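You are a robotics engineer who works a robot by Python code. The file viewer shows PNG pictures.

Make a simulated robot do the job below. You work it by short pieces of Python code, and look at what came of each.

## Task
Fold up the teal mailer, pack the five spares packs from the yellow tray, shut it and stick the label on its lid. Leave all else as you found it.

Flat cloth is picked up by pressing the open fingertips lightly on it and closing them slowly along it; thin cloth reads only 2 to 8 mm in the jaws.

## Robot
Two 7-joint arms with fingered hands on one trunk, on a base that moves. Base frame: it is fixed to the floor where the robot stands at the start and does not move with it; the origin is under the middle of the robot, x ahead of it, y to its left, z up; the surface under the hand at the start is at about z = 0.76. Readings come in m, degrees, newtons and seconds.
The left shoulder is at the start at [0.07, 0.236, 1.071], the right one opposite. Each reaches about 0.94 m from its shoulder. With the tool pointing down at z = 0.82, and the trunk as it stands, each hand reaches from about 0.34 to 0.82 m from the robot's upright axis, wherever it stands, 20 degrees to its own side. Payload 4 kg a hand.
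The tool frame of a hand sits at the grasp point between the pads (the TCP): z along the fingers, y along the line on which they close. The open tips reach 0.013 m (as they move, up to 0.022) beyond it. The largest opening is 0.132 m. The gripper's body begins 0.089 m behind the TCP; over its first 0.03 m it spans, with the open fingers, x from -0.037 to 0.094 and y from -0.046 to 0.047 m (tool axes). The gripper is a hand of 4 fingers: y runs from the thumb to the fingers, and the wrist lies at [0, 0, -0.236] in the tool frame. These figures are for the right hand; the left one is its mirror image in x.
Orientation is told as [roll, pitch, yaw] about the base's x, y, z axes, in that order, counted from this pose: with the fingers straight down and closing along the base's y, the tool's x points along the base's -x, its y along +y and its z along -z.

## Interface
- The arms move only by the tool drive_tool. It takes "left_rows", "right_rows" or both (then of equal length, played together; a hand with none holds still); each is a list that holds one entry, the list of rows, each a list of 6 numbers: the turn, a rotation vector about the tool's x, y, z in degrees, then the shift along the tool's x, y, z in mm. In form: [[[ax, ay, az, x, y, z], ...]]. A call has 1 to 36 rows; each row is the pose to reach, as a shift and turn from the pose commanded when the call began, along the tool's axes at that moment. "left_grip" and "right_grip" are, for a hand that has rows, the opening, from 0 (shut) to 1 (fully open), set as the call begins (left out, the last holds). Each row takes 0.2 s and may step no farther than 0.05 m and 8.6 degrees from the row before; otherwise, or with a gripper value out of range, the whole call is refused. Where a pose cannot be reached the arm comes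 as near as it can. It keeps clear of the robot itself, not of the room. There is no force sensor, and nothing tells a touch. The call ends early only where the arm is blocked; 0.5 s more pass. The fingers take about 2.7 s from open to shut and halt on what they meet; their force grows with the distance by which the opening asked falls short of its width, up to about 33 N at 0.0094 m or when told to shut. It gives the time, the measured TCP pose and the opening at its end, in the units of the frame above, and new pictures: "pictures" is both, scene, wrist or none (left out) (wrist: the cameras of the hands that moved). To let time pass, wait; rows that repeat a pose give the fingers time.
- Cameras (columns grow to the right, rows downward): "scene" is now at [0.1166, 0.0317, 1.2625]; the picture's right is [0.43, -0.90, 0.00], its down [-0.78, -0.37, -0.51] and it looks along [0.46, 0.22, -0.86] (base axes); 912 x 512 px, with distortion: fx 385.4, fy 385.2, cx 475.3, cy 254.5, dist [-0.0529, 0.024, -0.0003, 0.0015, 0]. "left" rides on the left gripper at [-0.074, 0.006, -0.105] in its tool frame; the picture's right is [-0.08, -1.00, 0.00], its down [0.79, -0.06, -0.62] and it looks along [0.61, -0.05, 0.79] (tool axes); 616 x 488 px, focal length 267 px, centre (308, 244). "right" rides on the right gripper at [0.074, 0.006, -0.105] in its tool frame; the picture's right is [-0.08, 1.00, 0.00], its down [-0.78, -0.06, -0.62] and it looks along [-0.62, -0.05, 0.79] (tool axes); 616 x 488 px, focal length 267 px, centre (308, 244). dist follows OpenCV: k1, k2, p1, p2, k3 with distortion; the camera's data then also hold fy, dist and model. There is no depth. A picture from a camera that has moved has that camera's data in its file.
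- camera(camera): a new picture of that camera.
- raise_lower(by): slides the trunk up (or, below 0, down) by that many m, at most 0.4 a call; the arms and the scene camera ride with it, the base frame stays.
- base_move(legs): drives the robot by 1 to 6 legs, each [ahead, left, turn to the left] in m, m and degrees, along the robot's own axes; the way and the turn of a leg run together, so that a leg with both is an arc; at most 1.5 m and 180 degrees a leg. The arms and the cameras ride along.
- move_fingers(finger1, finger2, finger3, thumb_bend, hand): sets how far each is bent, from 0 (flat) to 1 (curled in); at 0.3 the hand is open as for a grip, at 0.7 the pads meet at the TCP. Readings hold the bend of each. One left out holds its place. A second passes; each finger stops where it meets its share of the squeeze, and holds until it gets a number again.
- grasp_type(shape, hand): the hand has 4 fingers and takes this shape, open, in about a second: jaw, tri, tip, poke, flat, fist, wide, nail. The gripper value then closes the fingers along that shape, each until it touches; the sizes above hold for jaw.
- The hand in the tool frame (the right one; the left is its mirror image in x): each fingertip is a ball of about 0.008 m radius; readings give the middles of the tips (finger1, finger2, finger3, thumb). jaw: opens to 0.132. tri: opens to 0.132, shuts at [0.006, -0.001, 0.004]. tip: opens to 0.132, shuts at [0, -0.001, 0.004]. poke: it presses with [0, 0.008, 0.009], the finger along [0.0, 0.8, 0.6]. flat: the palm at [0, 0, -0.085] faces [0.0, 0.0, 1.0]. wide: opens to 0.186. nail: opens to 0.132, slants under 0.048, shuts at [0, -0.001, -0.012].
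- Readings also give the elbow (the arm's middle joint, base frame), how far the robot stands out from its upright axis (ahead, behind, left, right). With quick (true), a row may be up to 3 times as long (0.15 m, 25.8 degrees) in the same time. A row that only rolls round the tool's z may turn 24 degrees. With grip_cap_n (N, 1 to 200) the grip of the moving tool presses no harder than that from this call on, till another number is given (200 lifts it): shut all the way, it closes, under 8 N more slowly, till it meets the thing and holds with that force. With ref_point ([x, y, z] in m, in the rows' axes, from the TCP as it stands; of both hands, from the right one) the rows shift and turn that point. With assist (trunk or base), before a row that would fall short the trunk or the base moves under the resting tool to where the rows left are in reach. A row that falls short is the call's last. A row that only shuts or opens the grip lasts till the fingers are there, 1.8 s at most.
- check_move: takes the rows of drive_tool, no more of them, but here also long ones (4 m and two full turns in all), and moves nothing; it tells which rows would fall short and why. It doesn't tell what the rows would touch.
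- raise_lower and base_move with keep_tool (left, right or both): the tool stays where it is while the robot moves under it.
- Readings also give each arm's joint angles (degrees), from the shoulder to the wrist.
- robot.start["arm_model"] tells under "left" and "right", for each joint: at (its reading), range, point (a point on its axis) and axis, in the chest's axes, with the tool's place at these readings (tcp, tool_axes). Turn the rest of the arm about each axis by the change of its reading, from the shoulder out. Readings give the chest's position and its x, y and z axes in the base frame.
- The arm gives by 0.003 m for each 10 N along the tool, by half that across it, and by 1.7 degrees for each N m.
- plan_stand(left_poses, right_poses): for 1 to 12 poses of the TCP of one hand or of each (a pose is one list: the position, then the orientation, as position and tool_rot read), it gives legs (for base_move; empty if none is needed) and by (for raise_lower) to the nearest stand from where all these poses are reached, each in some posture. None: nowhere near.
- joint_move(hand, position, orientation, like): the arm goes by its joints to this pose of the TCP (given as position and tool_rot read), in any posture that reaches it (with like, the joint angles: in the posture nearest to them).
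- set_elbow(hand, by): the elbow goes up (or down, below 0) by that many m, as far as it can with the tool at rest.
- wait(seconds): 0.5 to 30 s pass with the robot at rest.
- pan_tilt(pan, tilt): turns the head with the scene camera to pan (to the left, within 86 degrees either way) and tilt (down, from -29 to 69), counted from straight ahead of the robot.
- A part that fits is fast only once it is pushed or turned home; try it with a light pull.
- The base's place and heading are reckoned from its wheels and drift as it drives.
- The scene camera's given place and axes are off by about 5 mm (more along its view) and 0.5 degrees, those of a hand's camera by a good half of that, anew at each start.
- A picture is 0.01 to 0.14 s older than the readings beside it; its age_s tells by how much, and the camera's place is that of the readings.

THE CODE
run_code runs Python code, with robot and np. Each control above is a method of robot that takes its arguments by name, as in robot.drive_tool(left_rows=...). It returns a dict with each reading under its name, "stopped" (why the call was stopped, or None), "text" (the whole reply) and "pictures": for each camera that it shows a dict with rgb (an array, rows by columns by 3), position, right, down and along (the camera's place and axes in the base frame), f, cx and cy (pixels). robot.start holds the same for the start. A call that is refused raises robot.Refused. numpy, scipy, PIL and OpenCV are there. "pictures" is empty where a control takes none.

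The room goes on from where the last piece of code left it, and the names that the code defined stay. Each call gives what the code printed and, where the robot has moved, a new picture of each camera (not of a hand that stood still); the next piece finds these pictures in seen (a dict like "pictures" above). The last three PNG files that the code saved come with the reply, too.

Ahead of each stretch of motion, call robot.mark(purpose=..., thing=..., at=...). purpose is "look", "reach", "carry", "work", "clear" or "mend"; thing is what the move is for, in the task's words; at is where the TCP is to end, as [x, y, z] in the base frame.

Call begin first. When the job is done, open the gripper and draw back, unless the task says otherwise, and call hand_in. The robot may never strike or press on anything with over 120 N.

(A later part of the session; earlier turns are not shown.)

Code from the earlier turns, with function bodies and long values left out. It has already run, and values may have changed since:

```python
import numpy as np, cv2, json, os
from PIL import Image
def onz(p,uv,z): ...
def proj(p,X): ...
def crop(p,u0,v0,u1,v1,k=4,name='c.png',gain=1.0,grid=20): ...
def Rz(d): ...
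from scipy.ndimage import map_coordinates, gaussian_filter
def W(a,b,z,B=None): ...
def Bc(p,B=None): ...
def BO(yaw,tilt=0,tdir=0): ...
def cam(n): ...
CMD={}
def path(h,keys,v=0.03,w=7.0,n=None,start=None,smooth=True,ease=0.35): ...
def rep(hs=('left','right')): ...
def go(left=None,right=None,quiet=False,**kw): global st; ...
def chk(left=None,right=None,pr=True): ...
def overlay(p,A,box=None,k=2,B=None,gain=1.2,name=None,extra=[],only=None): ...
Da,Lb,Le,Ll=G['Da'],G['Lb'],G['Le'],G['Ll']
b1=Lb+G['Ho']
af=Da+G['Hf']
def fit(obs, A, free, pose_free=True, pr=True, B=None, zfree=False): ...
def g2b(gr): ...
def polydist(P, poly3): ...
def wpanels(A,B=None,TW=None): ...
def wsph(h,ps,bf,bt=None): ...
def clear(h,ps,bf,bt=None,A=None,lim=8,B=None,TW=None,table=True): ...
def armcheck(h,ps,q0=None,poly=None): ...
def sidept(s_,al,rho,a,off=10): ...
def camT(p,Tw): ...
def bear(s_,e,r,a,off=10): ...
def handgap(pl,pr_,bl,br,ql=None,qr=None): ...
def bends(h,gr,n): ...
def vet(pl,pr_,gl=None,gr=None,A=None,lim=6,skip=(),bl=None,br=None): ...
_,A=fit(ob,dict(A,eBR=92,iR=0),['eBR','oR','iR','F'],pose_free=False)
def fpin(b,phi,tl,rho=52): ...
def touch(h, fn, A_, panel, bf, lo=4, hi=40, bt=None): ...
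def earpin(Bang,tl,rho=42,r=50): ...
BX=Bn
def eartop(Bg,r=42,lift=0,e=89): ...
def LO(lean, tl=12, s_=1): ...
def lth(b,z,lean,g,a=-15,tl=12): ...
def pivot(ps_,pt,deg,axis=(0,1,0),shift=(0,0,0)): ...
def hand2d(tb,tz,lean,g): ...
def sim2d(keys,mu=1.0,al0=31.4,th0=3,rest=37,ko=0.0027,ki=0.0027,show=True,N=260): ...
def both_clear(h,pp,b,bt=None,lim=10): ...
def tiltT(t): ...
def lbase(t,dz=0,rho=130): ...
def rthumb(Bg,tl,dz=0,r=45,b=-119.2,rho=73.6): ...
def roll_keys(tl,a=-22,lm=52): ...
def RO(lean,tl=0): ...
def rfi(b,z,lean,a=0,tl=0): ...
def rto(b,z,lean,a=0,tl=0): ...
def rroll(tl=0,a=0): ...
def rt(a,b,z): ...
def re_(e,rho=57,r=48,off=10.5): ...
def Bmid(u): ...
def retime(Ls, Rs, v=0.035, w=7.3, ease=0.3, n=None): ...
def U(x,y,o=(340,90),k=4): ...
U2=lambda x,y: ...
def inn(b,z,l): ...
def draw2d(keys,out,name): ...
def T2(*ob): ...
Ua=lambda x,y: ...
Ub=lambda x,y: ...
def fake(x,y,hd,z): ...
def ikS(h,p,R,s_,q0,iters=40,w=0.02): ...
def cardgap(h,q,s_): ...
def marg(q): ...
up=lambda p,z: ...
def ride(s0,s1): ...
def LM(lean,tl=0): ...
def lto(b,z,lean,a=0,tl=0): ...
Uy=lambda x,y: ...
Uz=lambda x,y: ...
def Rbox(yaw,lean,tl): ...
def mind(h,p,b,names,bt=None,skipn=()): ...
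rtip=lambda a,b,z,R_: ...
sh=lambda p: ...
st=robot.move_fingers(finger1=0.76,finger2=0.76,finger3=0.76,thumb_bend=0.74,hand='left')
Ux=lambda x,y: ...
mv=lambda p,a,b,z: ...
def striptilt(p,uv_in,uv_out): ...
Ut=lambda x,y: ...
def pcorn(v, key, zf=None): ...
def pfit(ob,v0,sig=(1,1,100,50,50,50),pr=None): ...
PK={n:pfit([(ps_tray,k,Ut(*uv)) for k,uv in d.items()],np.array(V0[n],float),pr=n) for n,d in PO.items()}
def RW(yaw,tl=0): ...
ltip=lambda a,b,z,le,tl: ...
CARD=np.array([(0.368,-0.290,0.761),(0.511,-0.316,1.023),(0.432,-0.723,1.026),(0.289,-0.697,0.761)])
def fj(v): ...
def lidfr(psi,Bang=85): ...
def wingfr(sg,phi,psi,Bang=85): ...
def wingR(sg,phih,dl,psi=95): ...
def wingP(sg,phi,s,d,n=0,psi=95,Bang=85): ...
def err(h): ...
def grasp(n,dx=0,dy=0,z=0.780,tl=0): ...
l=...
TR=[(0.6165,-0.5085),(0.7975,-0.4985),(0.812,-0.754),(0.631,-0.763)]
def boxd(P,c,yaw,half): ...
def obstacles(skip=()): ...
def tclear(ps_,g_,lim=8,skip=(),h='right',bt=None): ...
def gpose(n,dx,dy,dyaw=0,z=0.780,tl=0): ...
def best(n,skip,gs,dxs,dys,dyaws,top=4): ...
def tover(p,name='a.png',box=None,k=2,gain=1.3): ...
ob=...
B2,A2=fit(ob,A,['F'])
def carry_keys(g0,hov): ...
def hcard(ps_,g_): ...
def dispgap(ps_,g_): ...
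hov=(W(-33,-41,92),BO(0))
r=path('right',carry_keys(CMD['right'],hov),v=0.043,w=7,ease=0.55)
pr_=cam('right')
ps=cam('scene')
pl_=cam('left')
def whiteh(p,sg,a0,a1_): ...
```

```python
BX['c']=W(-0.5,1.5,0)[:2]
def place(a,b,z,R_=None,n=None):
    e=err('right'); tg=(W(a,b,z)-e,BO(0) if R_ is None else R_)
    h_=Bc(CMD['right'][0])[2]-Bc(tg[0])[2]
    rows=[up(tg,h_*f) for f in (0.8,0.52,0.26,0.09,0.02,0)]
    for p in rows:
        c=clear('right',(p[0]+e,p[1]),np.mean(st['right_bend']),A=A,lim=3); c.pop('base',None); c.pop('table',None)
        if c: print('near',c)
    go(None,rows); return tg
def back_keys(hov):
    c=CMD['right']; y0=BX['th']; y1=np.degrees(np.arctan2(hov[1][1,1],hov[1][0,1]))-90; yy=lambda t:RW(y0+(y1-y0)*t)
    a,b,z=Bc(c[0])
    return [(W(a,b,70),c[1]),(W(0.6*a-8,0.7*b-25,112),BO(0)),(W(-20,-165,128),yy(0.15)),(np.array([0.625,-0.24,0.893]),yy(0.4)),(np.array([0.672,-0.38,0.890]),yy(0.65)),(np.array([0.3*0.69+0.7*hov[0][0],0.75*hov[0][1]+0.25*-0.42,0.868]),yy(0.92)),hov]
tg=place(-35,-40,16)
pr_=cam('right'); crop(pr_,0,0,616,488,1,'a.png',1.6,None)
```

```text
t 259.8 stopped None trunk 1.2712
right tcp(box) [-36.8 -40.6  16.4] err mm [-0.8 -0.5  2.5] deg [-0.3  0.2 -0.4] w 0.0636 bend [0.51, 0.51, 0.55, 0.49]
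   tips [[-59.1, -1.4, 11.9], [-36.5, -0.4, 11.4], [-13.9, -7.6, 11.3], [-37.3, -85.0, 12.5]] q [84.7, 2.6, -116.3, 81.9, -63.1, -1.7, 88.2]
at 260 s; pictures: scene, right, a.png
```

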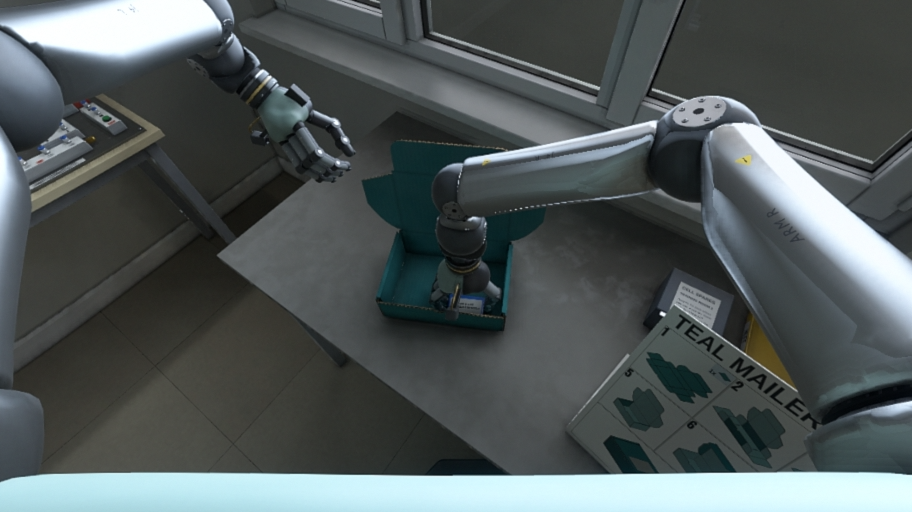

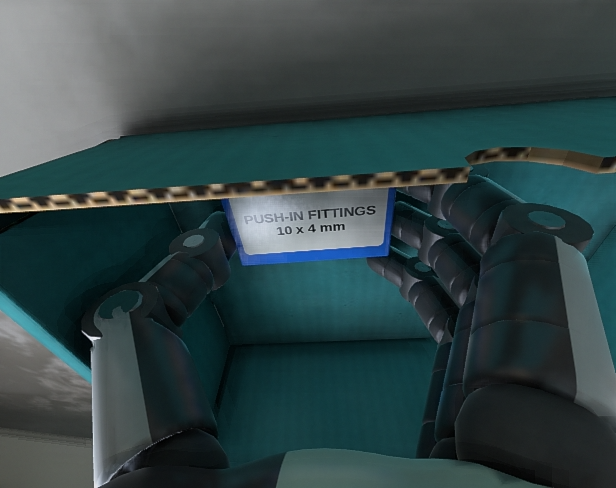

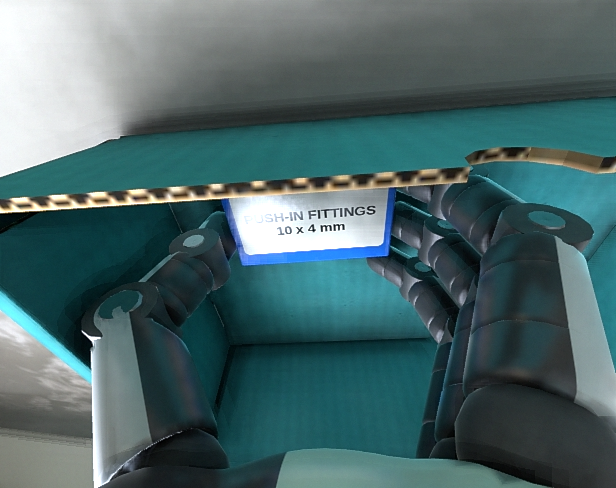

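```python
PK0=dict(PK); PK.pop('blue')
TR[0]=(0.6165,-0.505); TR[1]=(0.7975,-0.496)
for dx in (0,4,7): print(dx,tclear(gpose('green',dx,0),0.58,lim=10))
def goback(n,gp,g_,hz=28):
    hov=(gp[0]+np.array([0.001,0,hz/1000-0.003]),gp[1]); c=CMD['right']
    r=[c,up(c,2)]+path('right',back_keys(hov),v=0.043,w=7,ease=0.55,start=up(c,2))
    cs=[(i,clear('right',p,g2b(g_),A=A,lim=3)) for i,p in enumerate(r)]; cs=[(i,{k:v for k,v in c_.items() if k not in('base','table')}) for i,c_ in cs]
    print(len(r),'card',hcard(r,g_),'disp',dispgap(r,g_),[c_ for c_ in cs if c_[1]],[(i,tclear(p,g_,lim=6)) for i,p in enumerate(r) if tclear(p,g_,lim=6)])
    armcheck('right',r); return r
gG=gpose('green',5,0); r=goback('green',gG,0.58)
t=chk(None,r)
if 'every row' in t:
    robot.mark(purpose='reach',thing='green spares pack (after letting go of the blue one)',at=[float(x) for x in gG[0]])
    go(None,r,right_grip=0.58)
    pr_=cam('right'); ps=cam('scene'); tover(pr_); crop(ps,340,190,560,335,5,'b.png',1.8); print(np.round(err('right')*1000,1))
```

```text
0 {'floor': ('th.2', 2.0), 'green': ('th.2', 8.8)}
4 {'floor': ('th.2', 2.0), 'green': ('th.2', 8.8)}
7 {'floor': ('th.2', 2.0), 'green': ('th.2', 8.8)}
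28 card 43 disp 35.8 [] []
right err 0.000 margins [ 58.  26.  13.  35.   8. 110.  80.] end [ 105.   92. -134.   79.  -61.    5.    8.] arm-obstacle mm 124
CHECK 0 28 every row is in reach
t 267.3 stopped None trunk 1.2681
right tcp(box) [-107.6 -752.4   45.5] err mm [ 0.5 -0.4  3.5] deg [-0.4  0.3  0.1] w 0.077 bend [0.47, 0.47, 0.47, 0.47]
   tips [[-120.1, -702.1, 39.6], [-98.8, -707.3, 38.8], [-76.0, -712.5, 39.9], [-118.1, -800.5, 42.5]] q [98.0, 92.6, -125.6, 80.9, -62.7, 3.5, 8.4]
[ 0.7 -0.1  3.5]
at 267 s; pictures: scene, right, a.png, b.png
```

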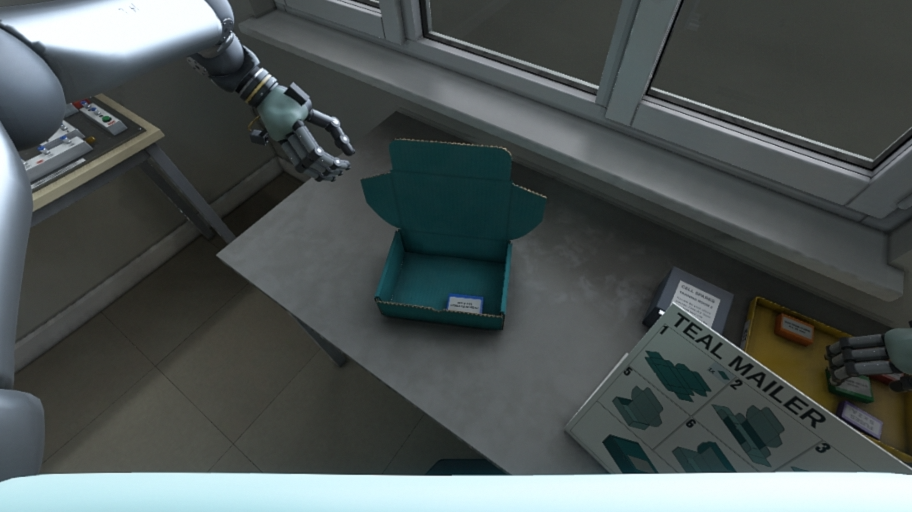

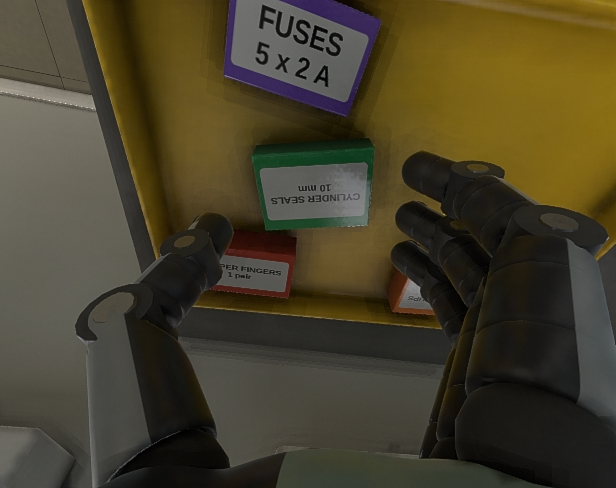

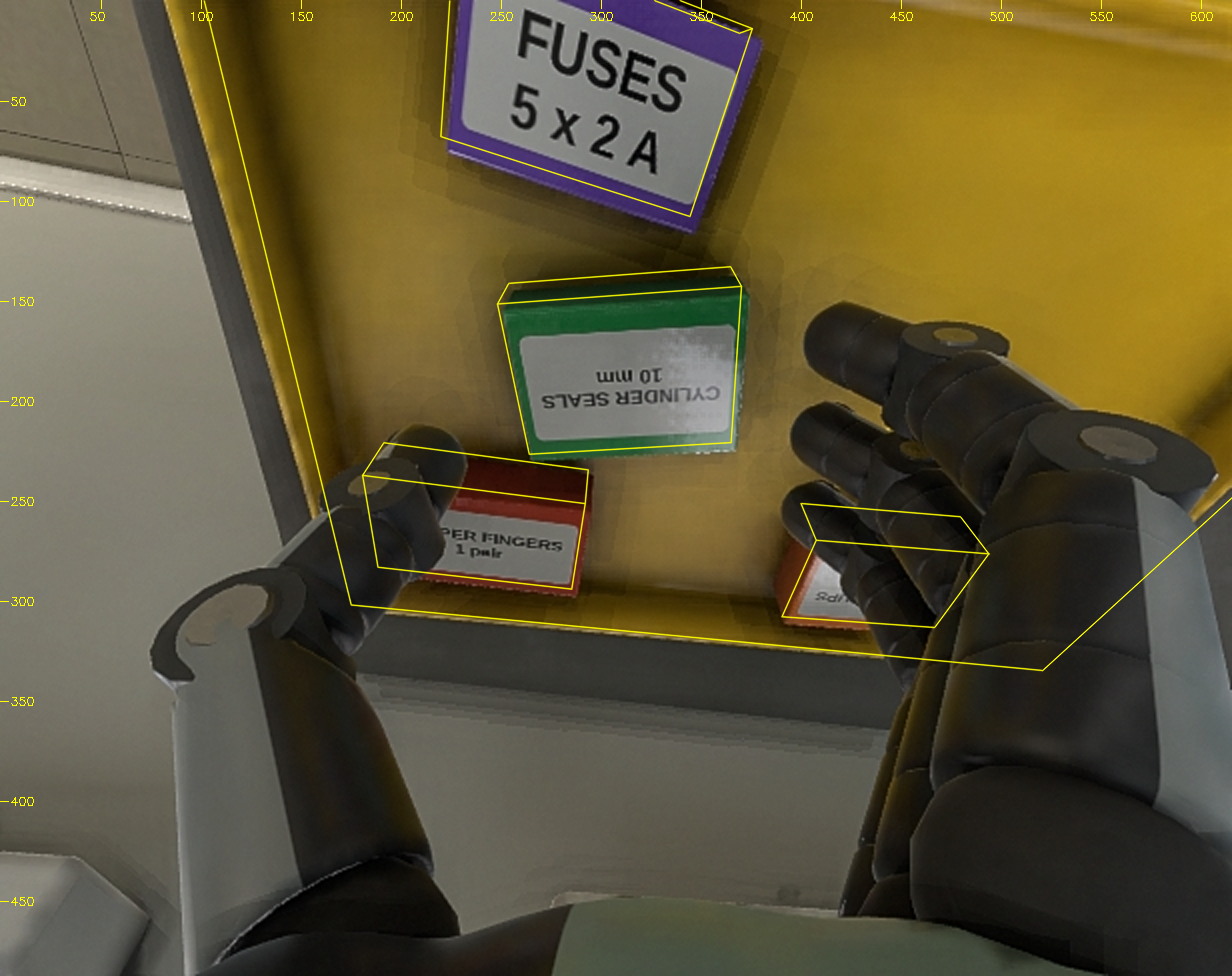

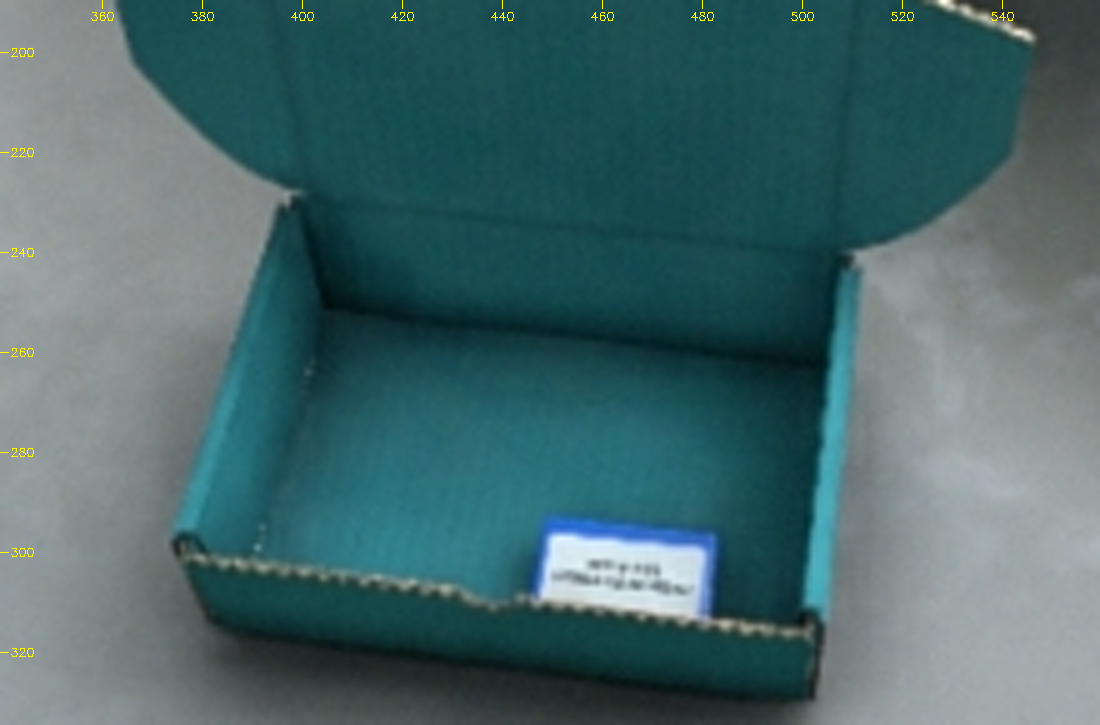

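```python
PK['green']=pfit([(pr_,k,U2(*uv)) for k,uv in dict(tnr=(502,312),tnl=(748,293),tfl=(736,450),tfr=(532,460),bnr=(512,290),bnl=(740,276)).items()],PK['green'],sig=(1,1,100,2,2,2),pr='green')
PK['purple']=pfit([(pr_,k,U2(*uv)) for k,uv in dict(tfr=(447,152),tfl=(694,232),tnl=(762,40)).items()],PK['purple'],sig=(1,1,100,1,1,0.3),pr='purple')
PK['red'][:2]+=[0.002,0.001]
print('right wall top',[np.round(onz(pr_,U2(*uv),0.788),4).tolist() for uv in ((172,0),(250,290),(315,520))],'floor edge',[np.round(onz(pr_,U2(*uv),0.764),4).tolist() for uv in ((245,0),(345,450))])
def grip(gp,g_close,hz=(0.62,0.25,0.06,0)):
    e=err('right'); tg=(gp[0]-e,gp[1]); h_=(CMD['right'][0][2]-tg[0][2])*1000
    go(None,[up(tg,h_*f) for f in hz],quiet=True)
    go(None,[tg],right_grip=g_close,grip_cap_n=10)
gG=gpose('green',5,0,z=0.779)
grip(gG,0.39)
pr_=cam('right'); tover(pr_)
```

```text
green [ 0.7155 -0.6758] [15.1 59.7 44.4 15.5] res [-0.  -0.6  0.5  0.8  0.1 -0.2  0.1  0.1  0.1  0.3 -1.1 -0.4]
purple [ 0.6563 -0.6951] [-5.  54.9 34.4 14.1] res [ 0.2 -0.2  0.2 -0.1 -0.4  0.1]
right wall top [[0.6565, -0.767, 0.788], [0.7049, -0.7647, 0.788], [0.7736, -0.7605, 0.788]] floor edge [[0.6547, -0.7677, 0.764], [0.7641, -0.7602, 0.764]]
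t 269.8 stopped None trunk 1.2681
right tcp(box) [-107.4 -750.    15.4] err mm [-0.6  0.5  2.9] deg [-0.   0.3 -0. ] w 0.0533 bend [0.53, 0.53, 0.57, 0.53]
   tips [[-122.3, -710.0, 10.8], [-100.0, -715.3, 10.0], [-79.2, -725.8, 10.4], [-114.9, -784.0, 12.0]] q [93.5, 89.0, -128.9, 78.7, -55.2, 6.5, 11.3]
at 270 s; pictures: scene, right, a.png
```

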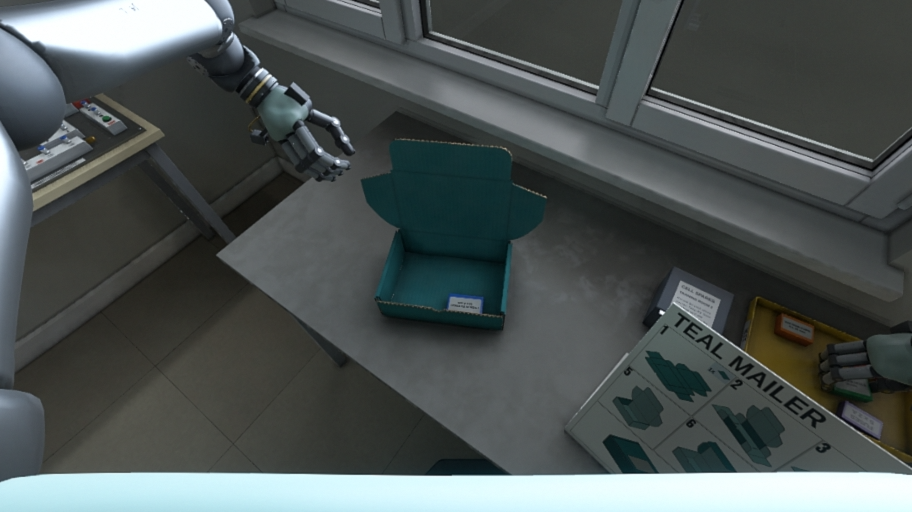

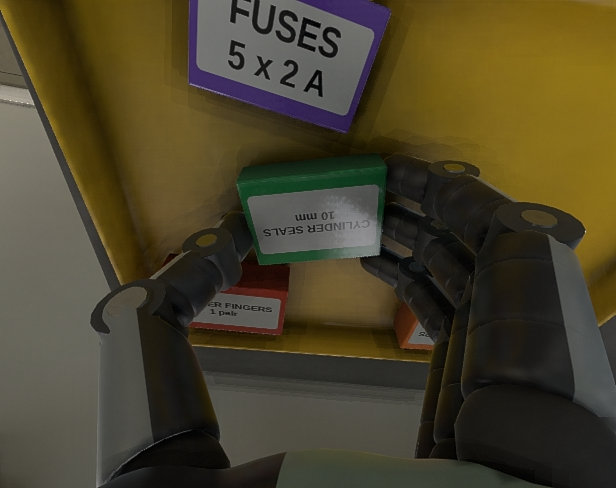

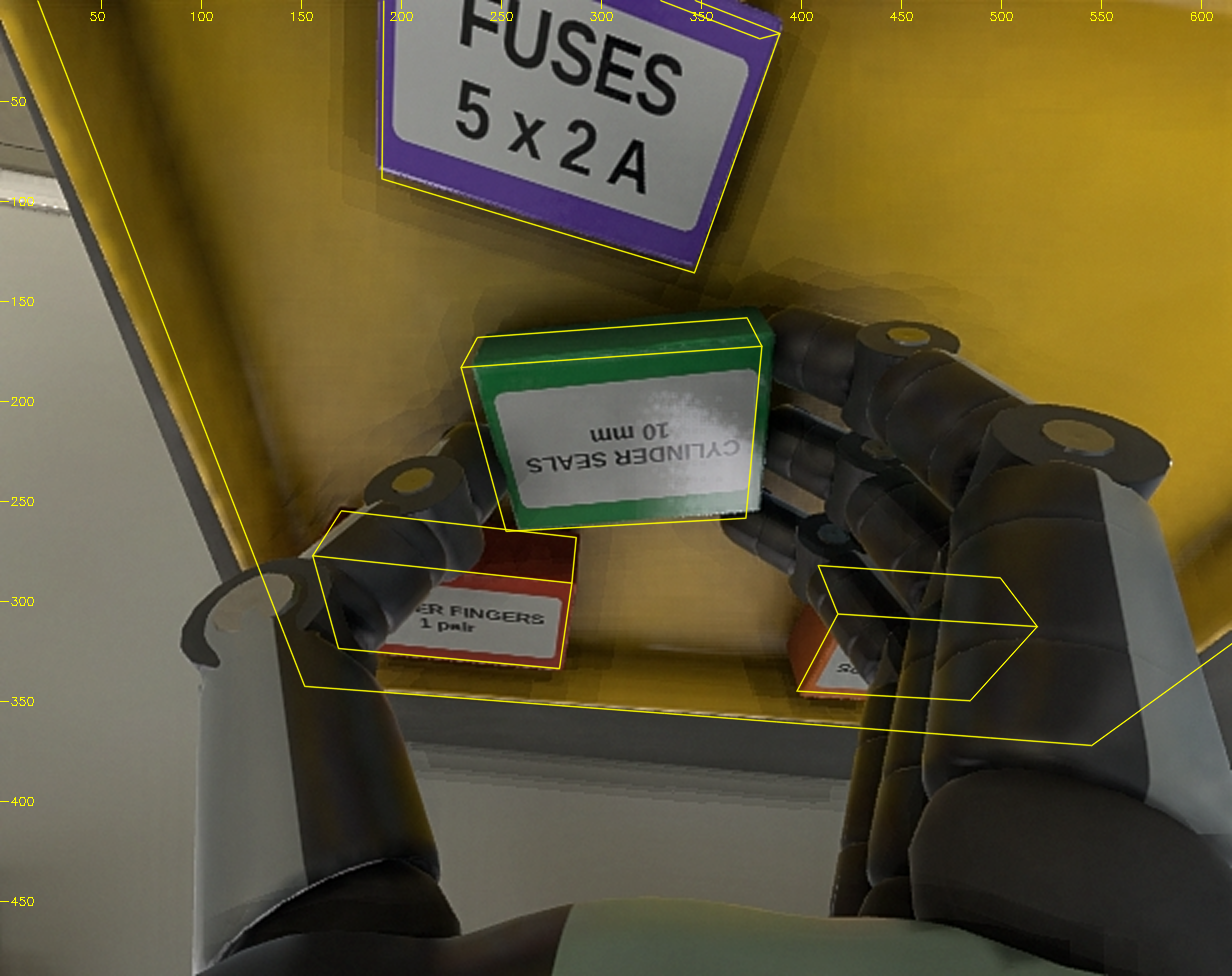

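```python
TR[2]=(0.812,-0.757); TR[3]=(0.631,-0.767); PK.pop('green')
EB=Rz(BX['th'])@np.array([-0.6,-0.5,2.4])/1000
def carry(a,b,z,R_,g_):
    tg=(W(a,b,z)-EB,R_); ks=carry_keys(CMD['right'],(W(0.9*a-2,0.85*b-12,110),R_))+[up(tg,55),up(tg,14)]
    r=path('right',ks,v=0.043,w=7,ease=0.55)+[up(tg,4),tg]
    cs=[(i,{k:v for k,v in clear('right',(p[0]+EB,p[1]),g2b(g_),A=A,lim=4).items() if k not in('base','table')}) for i,p in enumerate(r)]
    print(len(r),'card',hcard(r,g_),'disp',dispgap(r,g_),[c_ for c_ in cs if c_[1]]); armcheck('right',r)
    print([np.round(Bc(p[0])).tolist() for p in r[-9:]])
    return r
r=carry(-37,48,16.5,Rbox(0,3,0),0.42)
t=chk(None,r)
if 'every row' in t:
    robot.mark(purpose='carry',thing='green spares pack',at=[float(x) for x in r[-1][0]])
    go(None,r); pr_=cam('right'); ps=cam('scene'); overlay(pr_,A,None,2,name='a.png',gain=1.8,only=['oL','F','base','B','iL'])
```

```text
31 card 43 disp 35.6 []
right err 0.000 margins [ 66.  14.  20.  35.   7. 110.  81.] end [  81.   -9. -113.   66.  -64.    1.   85.] arm-obstacle mm 124
[[-32.0, -27.0, 121.0], [-34.0, 3.0, 116.0], [-35.0, 31.0, 109.0], [-36.0, 45.0, 86.0], [-36.0, 49.0, 64.0], [-36.0, 49.0, 44.0], [-36.0, 49.0, 28.0], [-36.0, 49.0, 18.0], [-36.0, 49.0, 14.0]]
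CHECK 0 31 every row is in reach
t 276.5 stopped None trunk 1.2676
right tcp(box) [-36.1  49.4  15.8] err mm [0.3 0.9 1.7] deg [-0.3  0.1  0. ] w 0.0534 bend [0.53, 0.53, 0.56, 0.53]
   tips [[-59.0, 85.7, 12.8], [-36.0, 85.1, 12.2], [-13.2, 80.8, 11.7], [-36.3, 12.2, 11.1]] q [83.7, -10.1, -116.9, 67.3, -60.9, 3.9, 87.5]
at 277 s; pictures: scene, right, a.png
```

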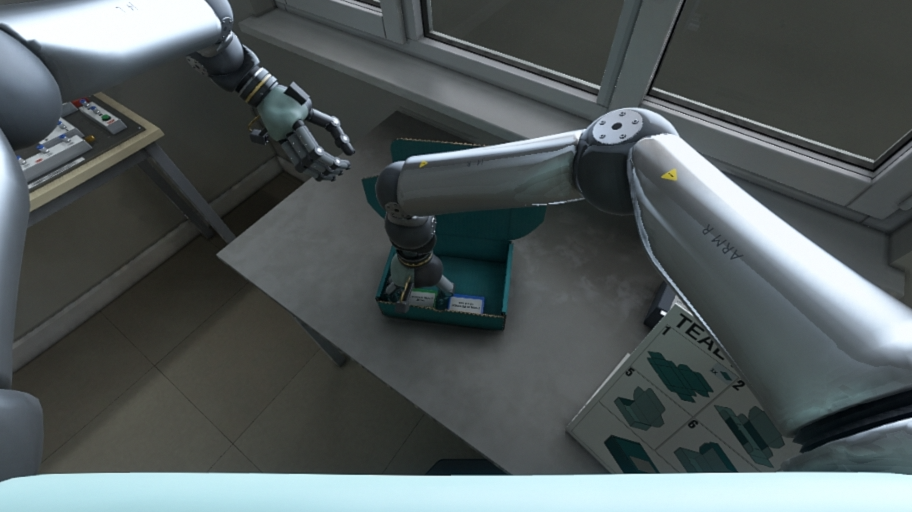

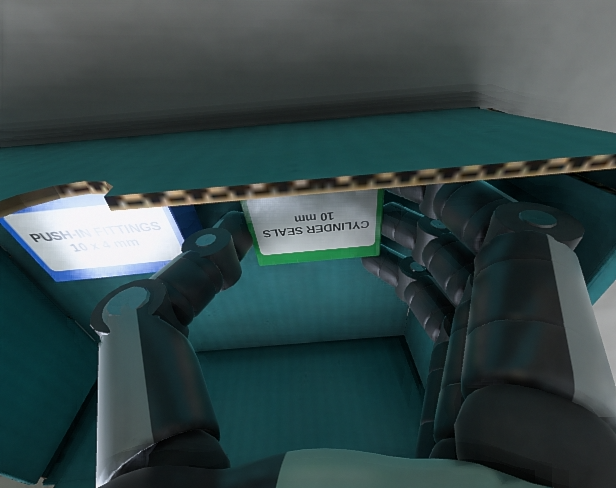

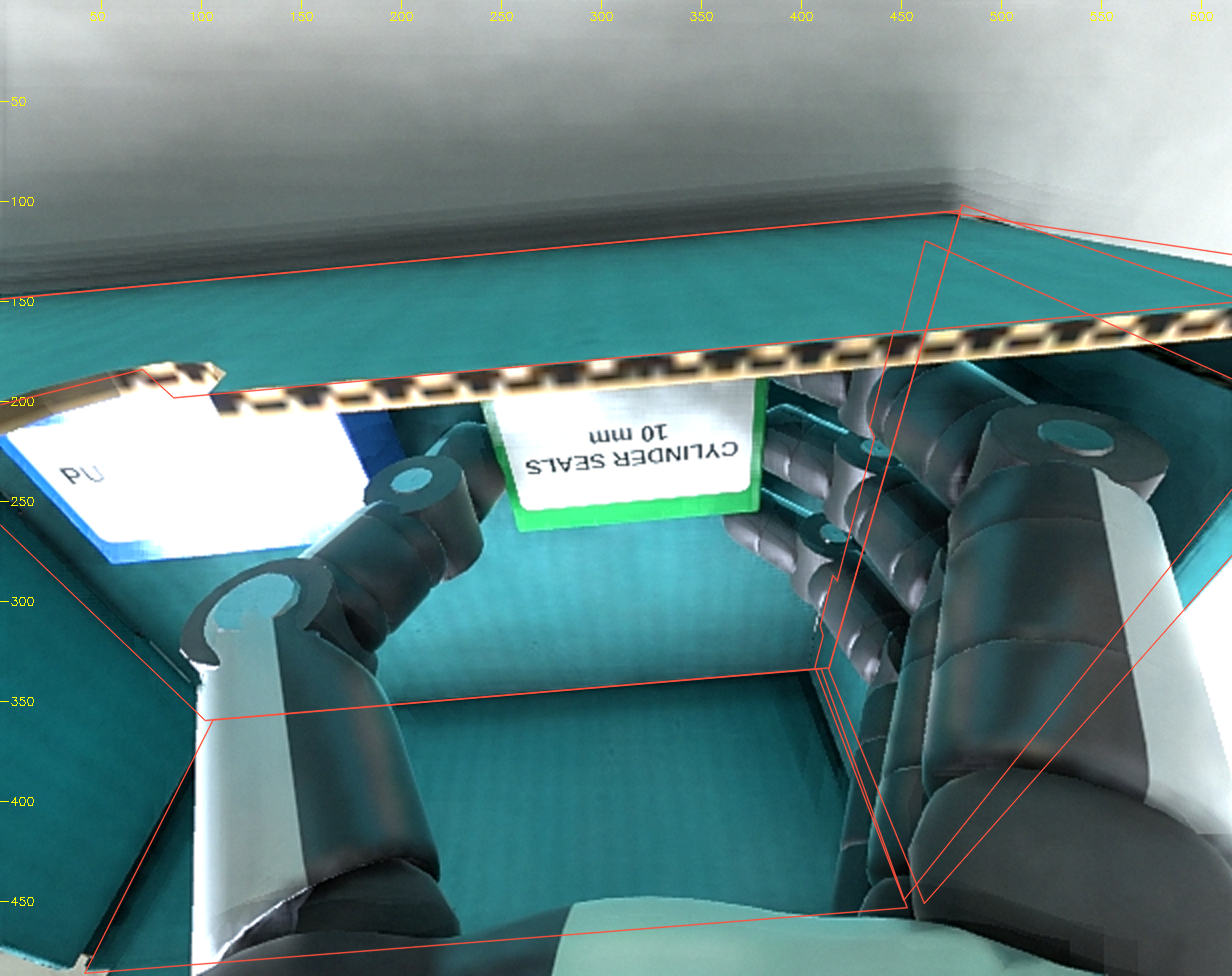

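```python
gO=gpose('orange',-9.5,0); print(tclear(gO,0.54,lim=10)); r=goback('orange',gO,0.54)
armcheck('right',r,poly=wpanels(A)['tuck'])
t=chk(None,r)
if 'every row' in t:
    robot.mark(purpose='reach',thing='orange spares pack (after letting go of the green one)',at=[float(x) for x in gO[0]])
    go(None,r,right_grip=0.54)
    pr_=cam('right'); ps=cam('scene'); tover(pr_); crop(ps,340,190,560,335,5,'b.png',1.8); print(np.round(err('right')*1000,1))
```

```text
{'trayF': ('f3.2', 6.1), 'floor': ('th.2', 2.0), 'orange': ('th.2', 6.3)}
28 card 42 disp 29.1 [(0, {'iL': ('f3.0', 2.4)}), (1, {'iL': ('f3.0', 2.4)}), (2, {'iL': ('f3.1', 2.8)})] []
right err 0.000 margins [ 60.  14.  15.  34.  11. 107.  79.] end [  99.   77. -132.   78.  -58.    8.   32.] arm-obstacle mm 124
right err 0.000 margins [ 60.  14.  15.  34.  11. 107.  79.] end [  99.   77. -132.   78.  -58.    8.   32.] arm-obstacle mm 91
CHECK 0 28 every row is in reach
t 283.6 stopped None trunk 1.2656
right tcp(box) [ -24.8 -681.2   42.7] err mm [-1.6  1.7  0.7] deg [-0.3  0.2  0. ] w 0.0703 bend [0.48, 0.48, 0.49, 0.49]
   tips [[-29.5, -631.6, 37.3], [-8.8, -640.3, 38.3], [12.1, -650.4, 37.9], [-41.3, -722.4, 40.6]] q [94.7, 78.9, -124.2, 79.8, -60.9, 5.6, 31.2]
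[-2.2  0.8  0.7]
at 284 s; pictures: scene, right, a.png, b.png
```

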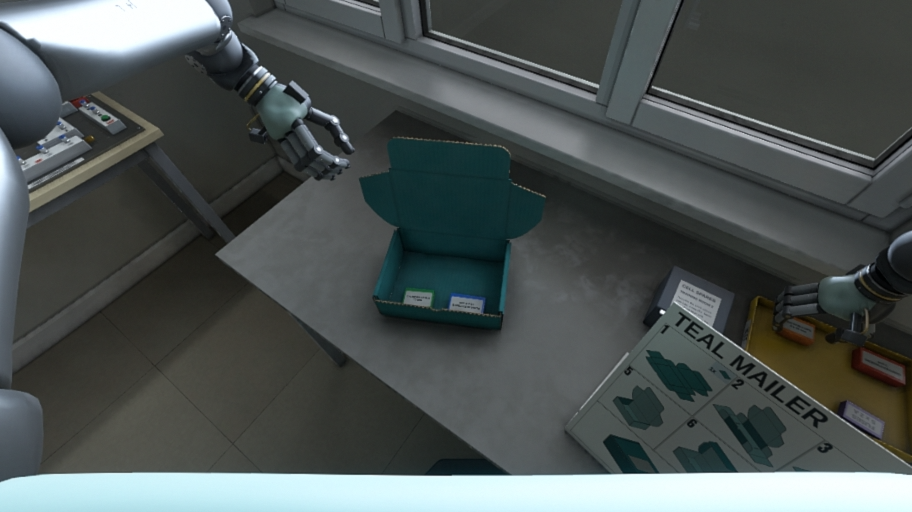

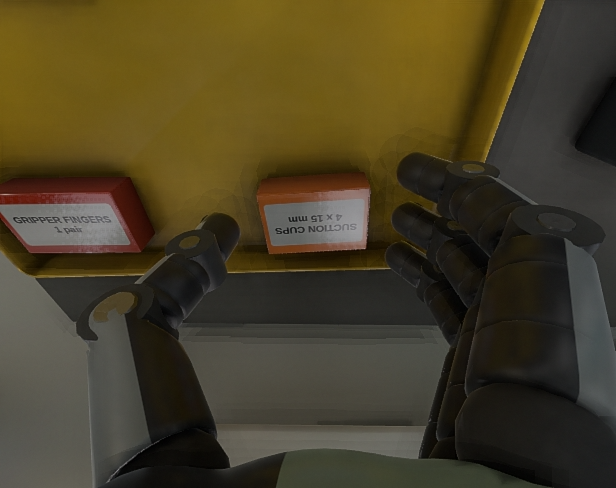

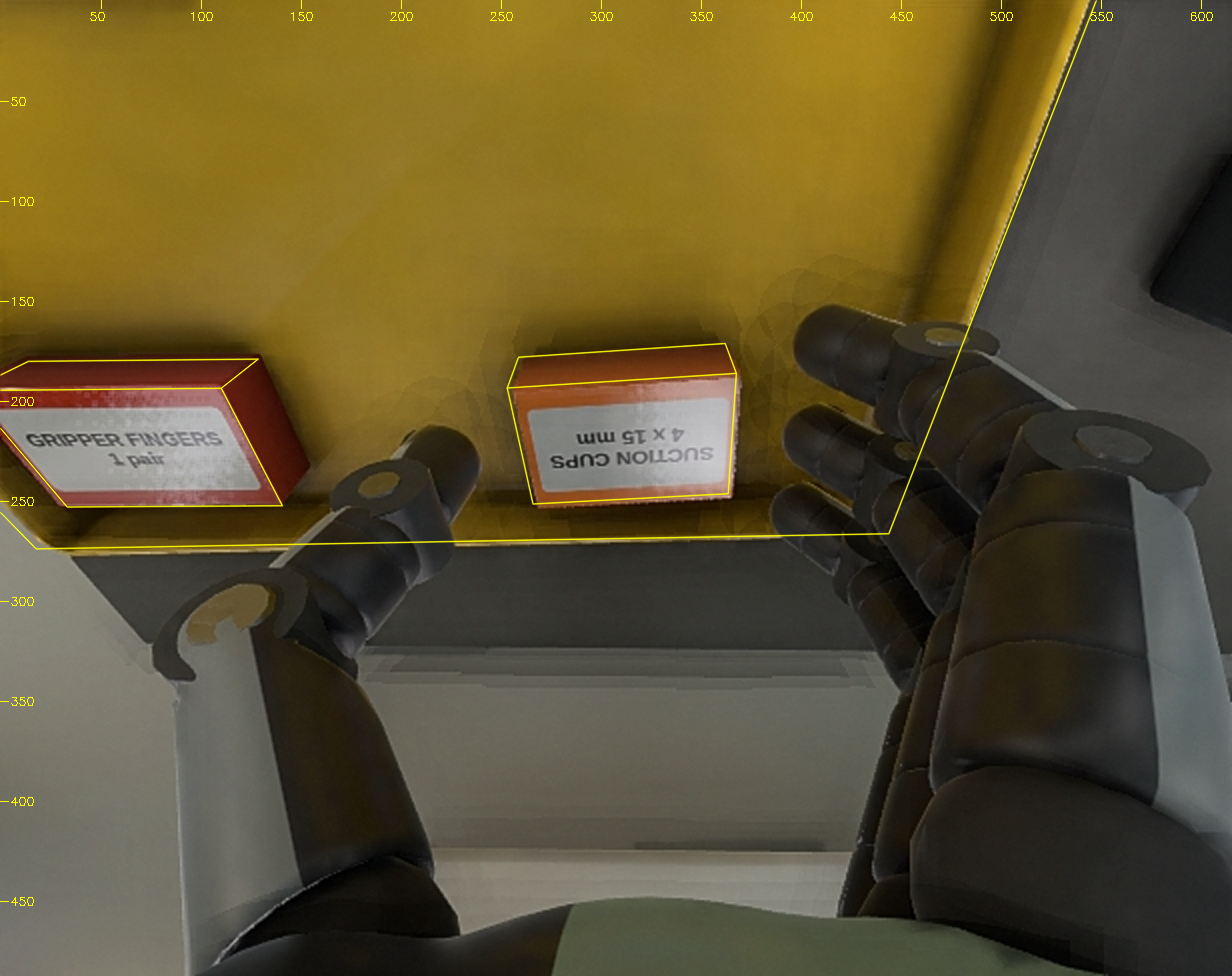

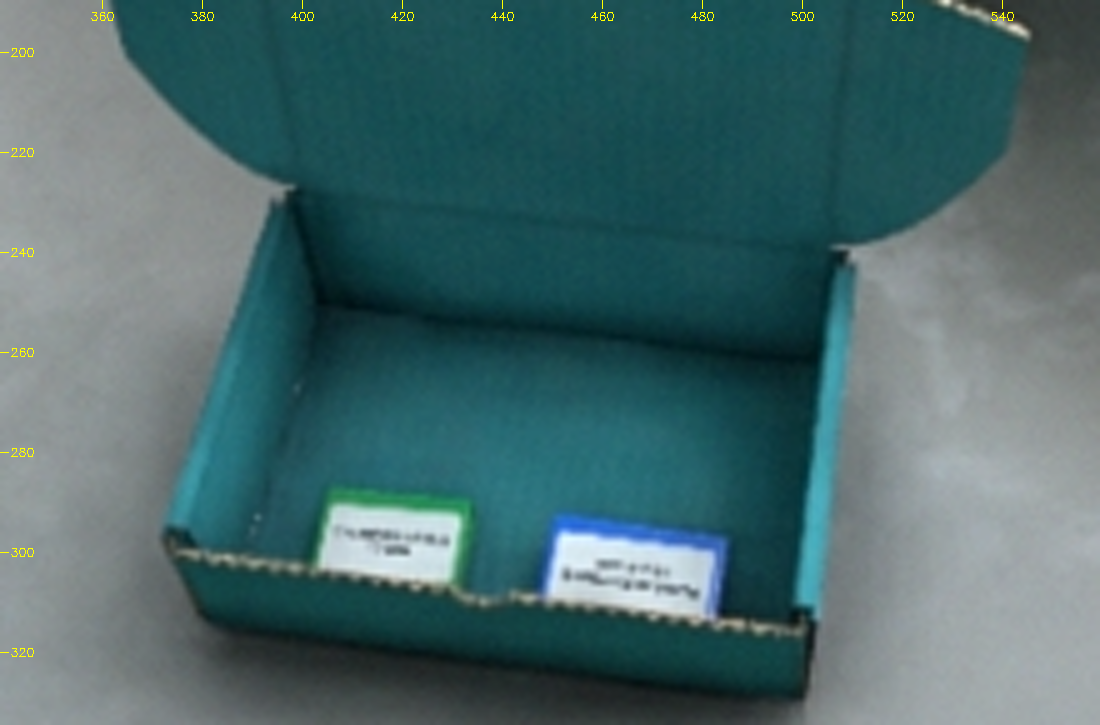

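```python
BX['c']=W(0.5,3,0)[:2]
PK['orange'][:2]+=[0.001,0.0005]
gO=gpose('orange',-9,0,z=0.7805,tl=4); print(tclear(gO,0.54,lim=10))
grip(gO,0.38)
pr_=cam('right'); tover(pr_)
for tl in (5,7,9): print(tl,clear('right',(W(34,-48,17),Rbox(0,0,tl)),g2b(0.52),A=A,lim=14))
```

```text
{'trayF': ('f3.2', 5.3), 'floor': ('f1.2', 1.9), 'orange': ('th.2', 6.3)}
t 286.2 stopped None trunk 1.2655
right tcp(box) [ -23.3 -685.9   18.5] err mm [-1.8  1.4  1.7] deg [0.1 0.3 0. ] w 0.0517 bend [0.58, 0.53, 0.54, 0.54]
   tips [[-34.4, -651.6, 12.1], [-9.8, -653.5, 14.0], [11.3, -661.7, 14.6], [-35.8, -717.7, 15.8]] q [91.0, 79.8, -124.7, 81.5, -53.2, 2.8, 32.4]
5 {'base': ('f1.2', 2.0), 'lid': ('aux', 3.8), 'eBR': ('th.0', 4.4), 'oR': ('th.0', 7.5), 'iR': ('th.0', -1.3), 'table': ('f1.2', 4.0)}
7 {'base': ('f1.2', 1.2), 'lid': ('aux', 9.3), 'eBR': ('th.0', 4.4), 'oR': ('th.0', 7.5), 'iR': ('th.0', -1.3), 'table': ('f1.2', 3.2)}
9 {'base': ('f1.2', 0.5), 'eBR': ('th.0', 4.4), 'oR': ('th.0', 7.5), 'iR': ('th.0', -1.3), 'table': ('f1.2', 2.5)}
at 286 s; pictures: scene, right, a.png
```

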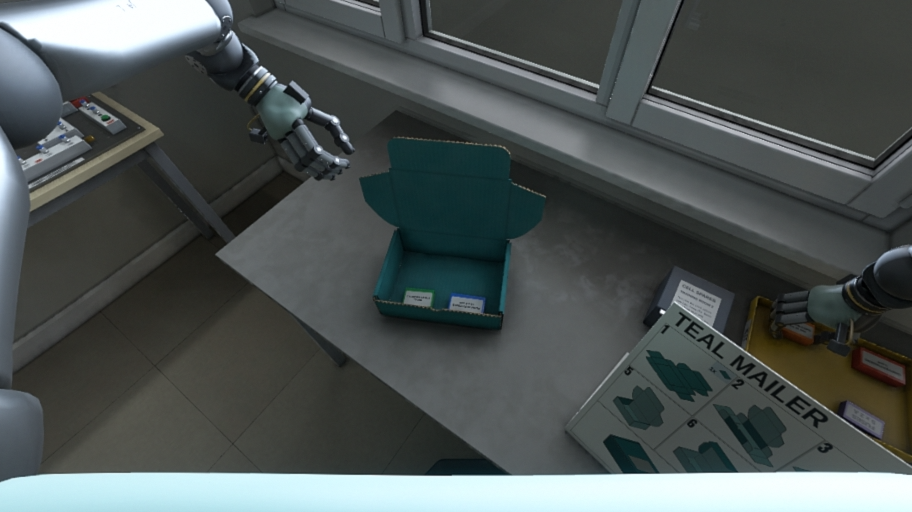

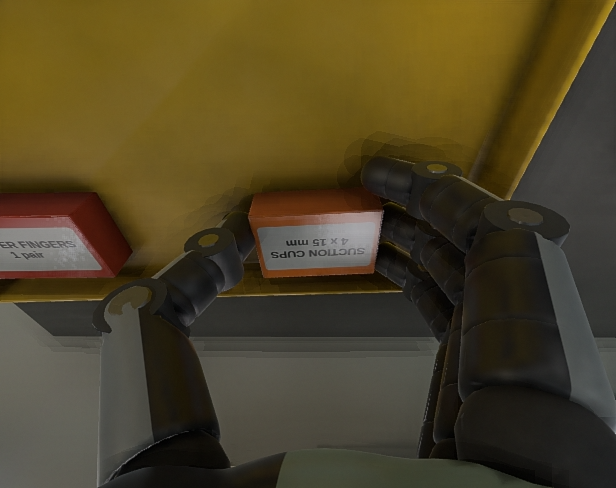

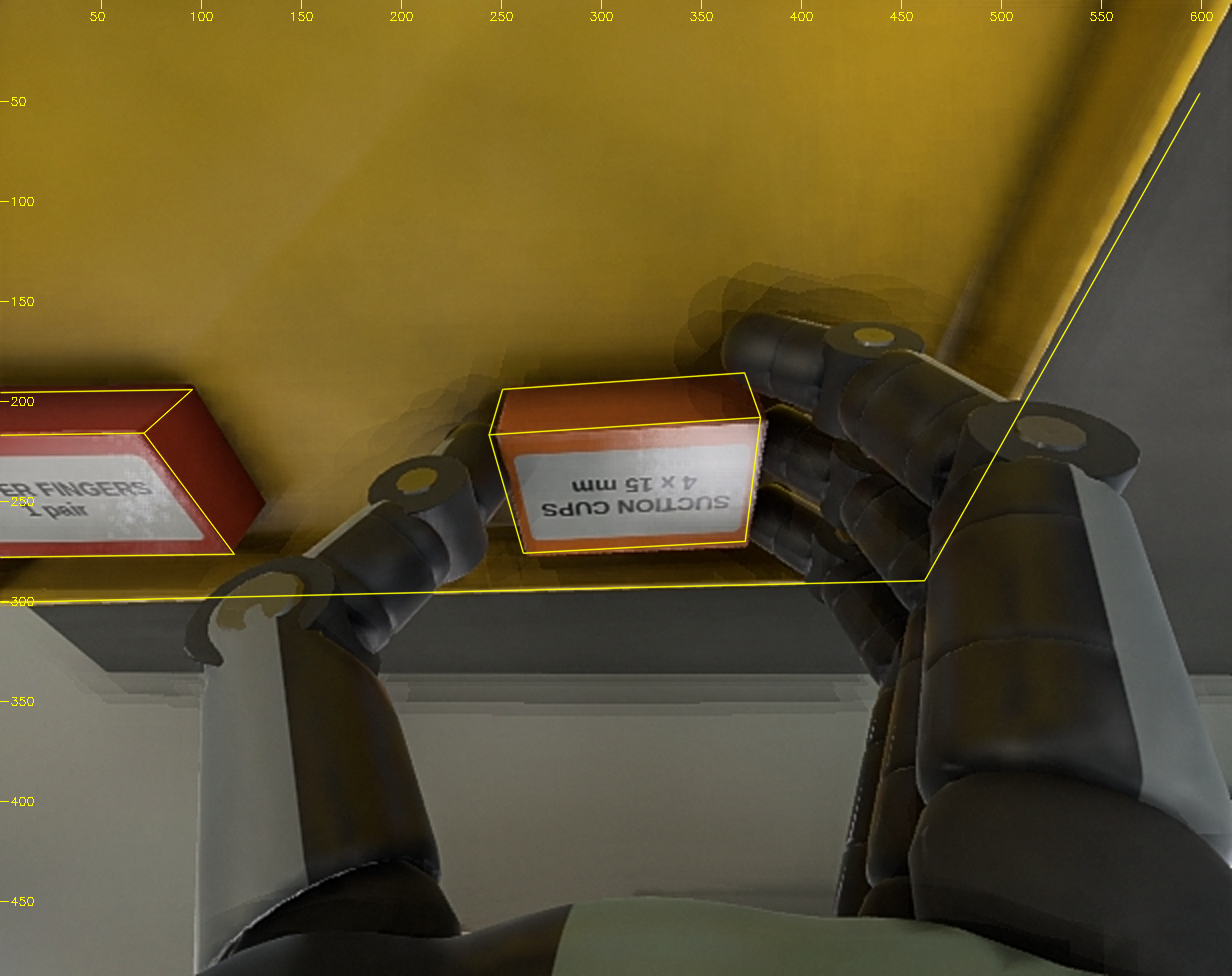

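```python
import inspect
from PIL import Image
ps=cam('scene'); pr_=cam('right'); pl_=cam('left')
Image.fromarray(ps['rgb']).resize((1824,1024),Image.LANCZOS).save('s.png')
Image.fromarray(pr_['rgb']).resize((1232,976),Image.LANCZOS).save('r.png')
Image.fromarray(pl_['rgb']).resize((1232,976),Image.LANCZOS).save('l.png')
rep()
print(EB)
r=carry(34,-43,18.5,Rbox(0,0,7),0.38)
armcheck('right',r,poly=wpanels(A)['tuck'])
```

```text
t 286.2 stopped None trunk 1.2655
left tcp(box) [104.1 195.2 238.6] err mm [ 2.7 -3.2 -0.4] deg [0.3 0.1 0.3] w 0.0402 bend [0.58, 0.58, 0.58, 0.58]
   tips [[74.7, 209.6, 223.0], [76.4, 191.7, 236.8], [77.4, 174.1, 251.8], [133.7, 193.0, 232.1]] q [102.1, 27.9, -130.2, 46.7, -58.3, 70.4, -65.1]
right tcp(box) [ -23.3 -685.9   18.5] err mm [-1.8  1.4  1.7] deg [0.1 0.3 0. ] w 0.0517 bend [0.58, 0.53, 0.54, 0.54]
   tips [[-34.4, -651.6, 12.1], [-9.8, -653.5, 14.0], [11.3, -661.7, 14.6], [-35.8, -717.7, 15.8]] q [91.0, 79.8, -124.7, 81.5, -53.2, 2.8, 32.4]
[-0.0003 -0.0007  0.0024]
26 card 42 disp 33.0 []
right err 0.000 margins [ 67.  24.  23.  34.   8. 110.  83.] end [  84.    1. -115.   72.  -63.   -5.   80.] arm-obstacle mm 123
[[-2.0, -117.0, 125.0], [11.0, -87.0, 122.0], [24.0, -58.0, 115.0], [32.0, -44.0, 93.0], [35.0, -42.0, 69.0], [35.0, -42.0, 46.0], [35.0, -42.0, 30.0], [35.0, -42.0, 20.0], [35.0, -42.0, 16.0]]
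right err 0.000 margins [ 67.  24.  23.  34.   8. 110.  83.] end [  84.    1. -115.   72.  -63.   -5.   80.] arm-obstacle mm 49
at 286 s; pictures: s.png, r.png, l.png
```

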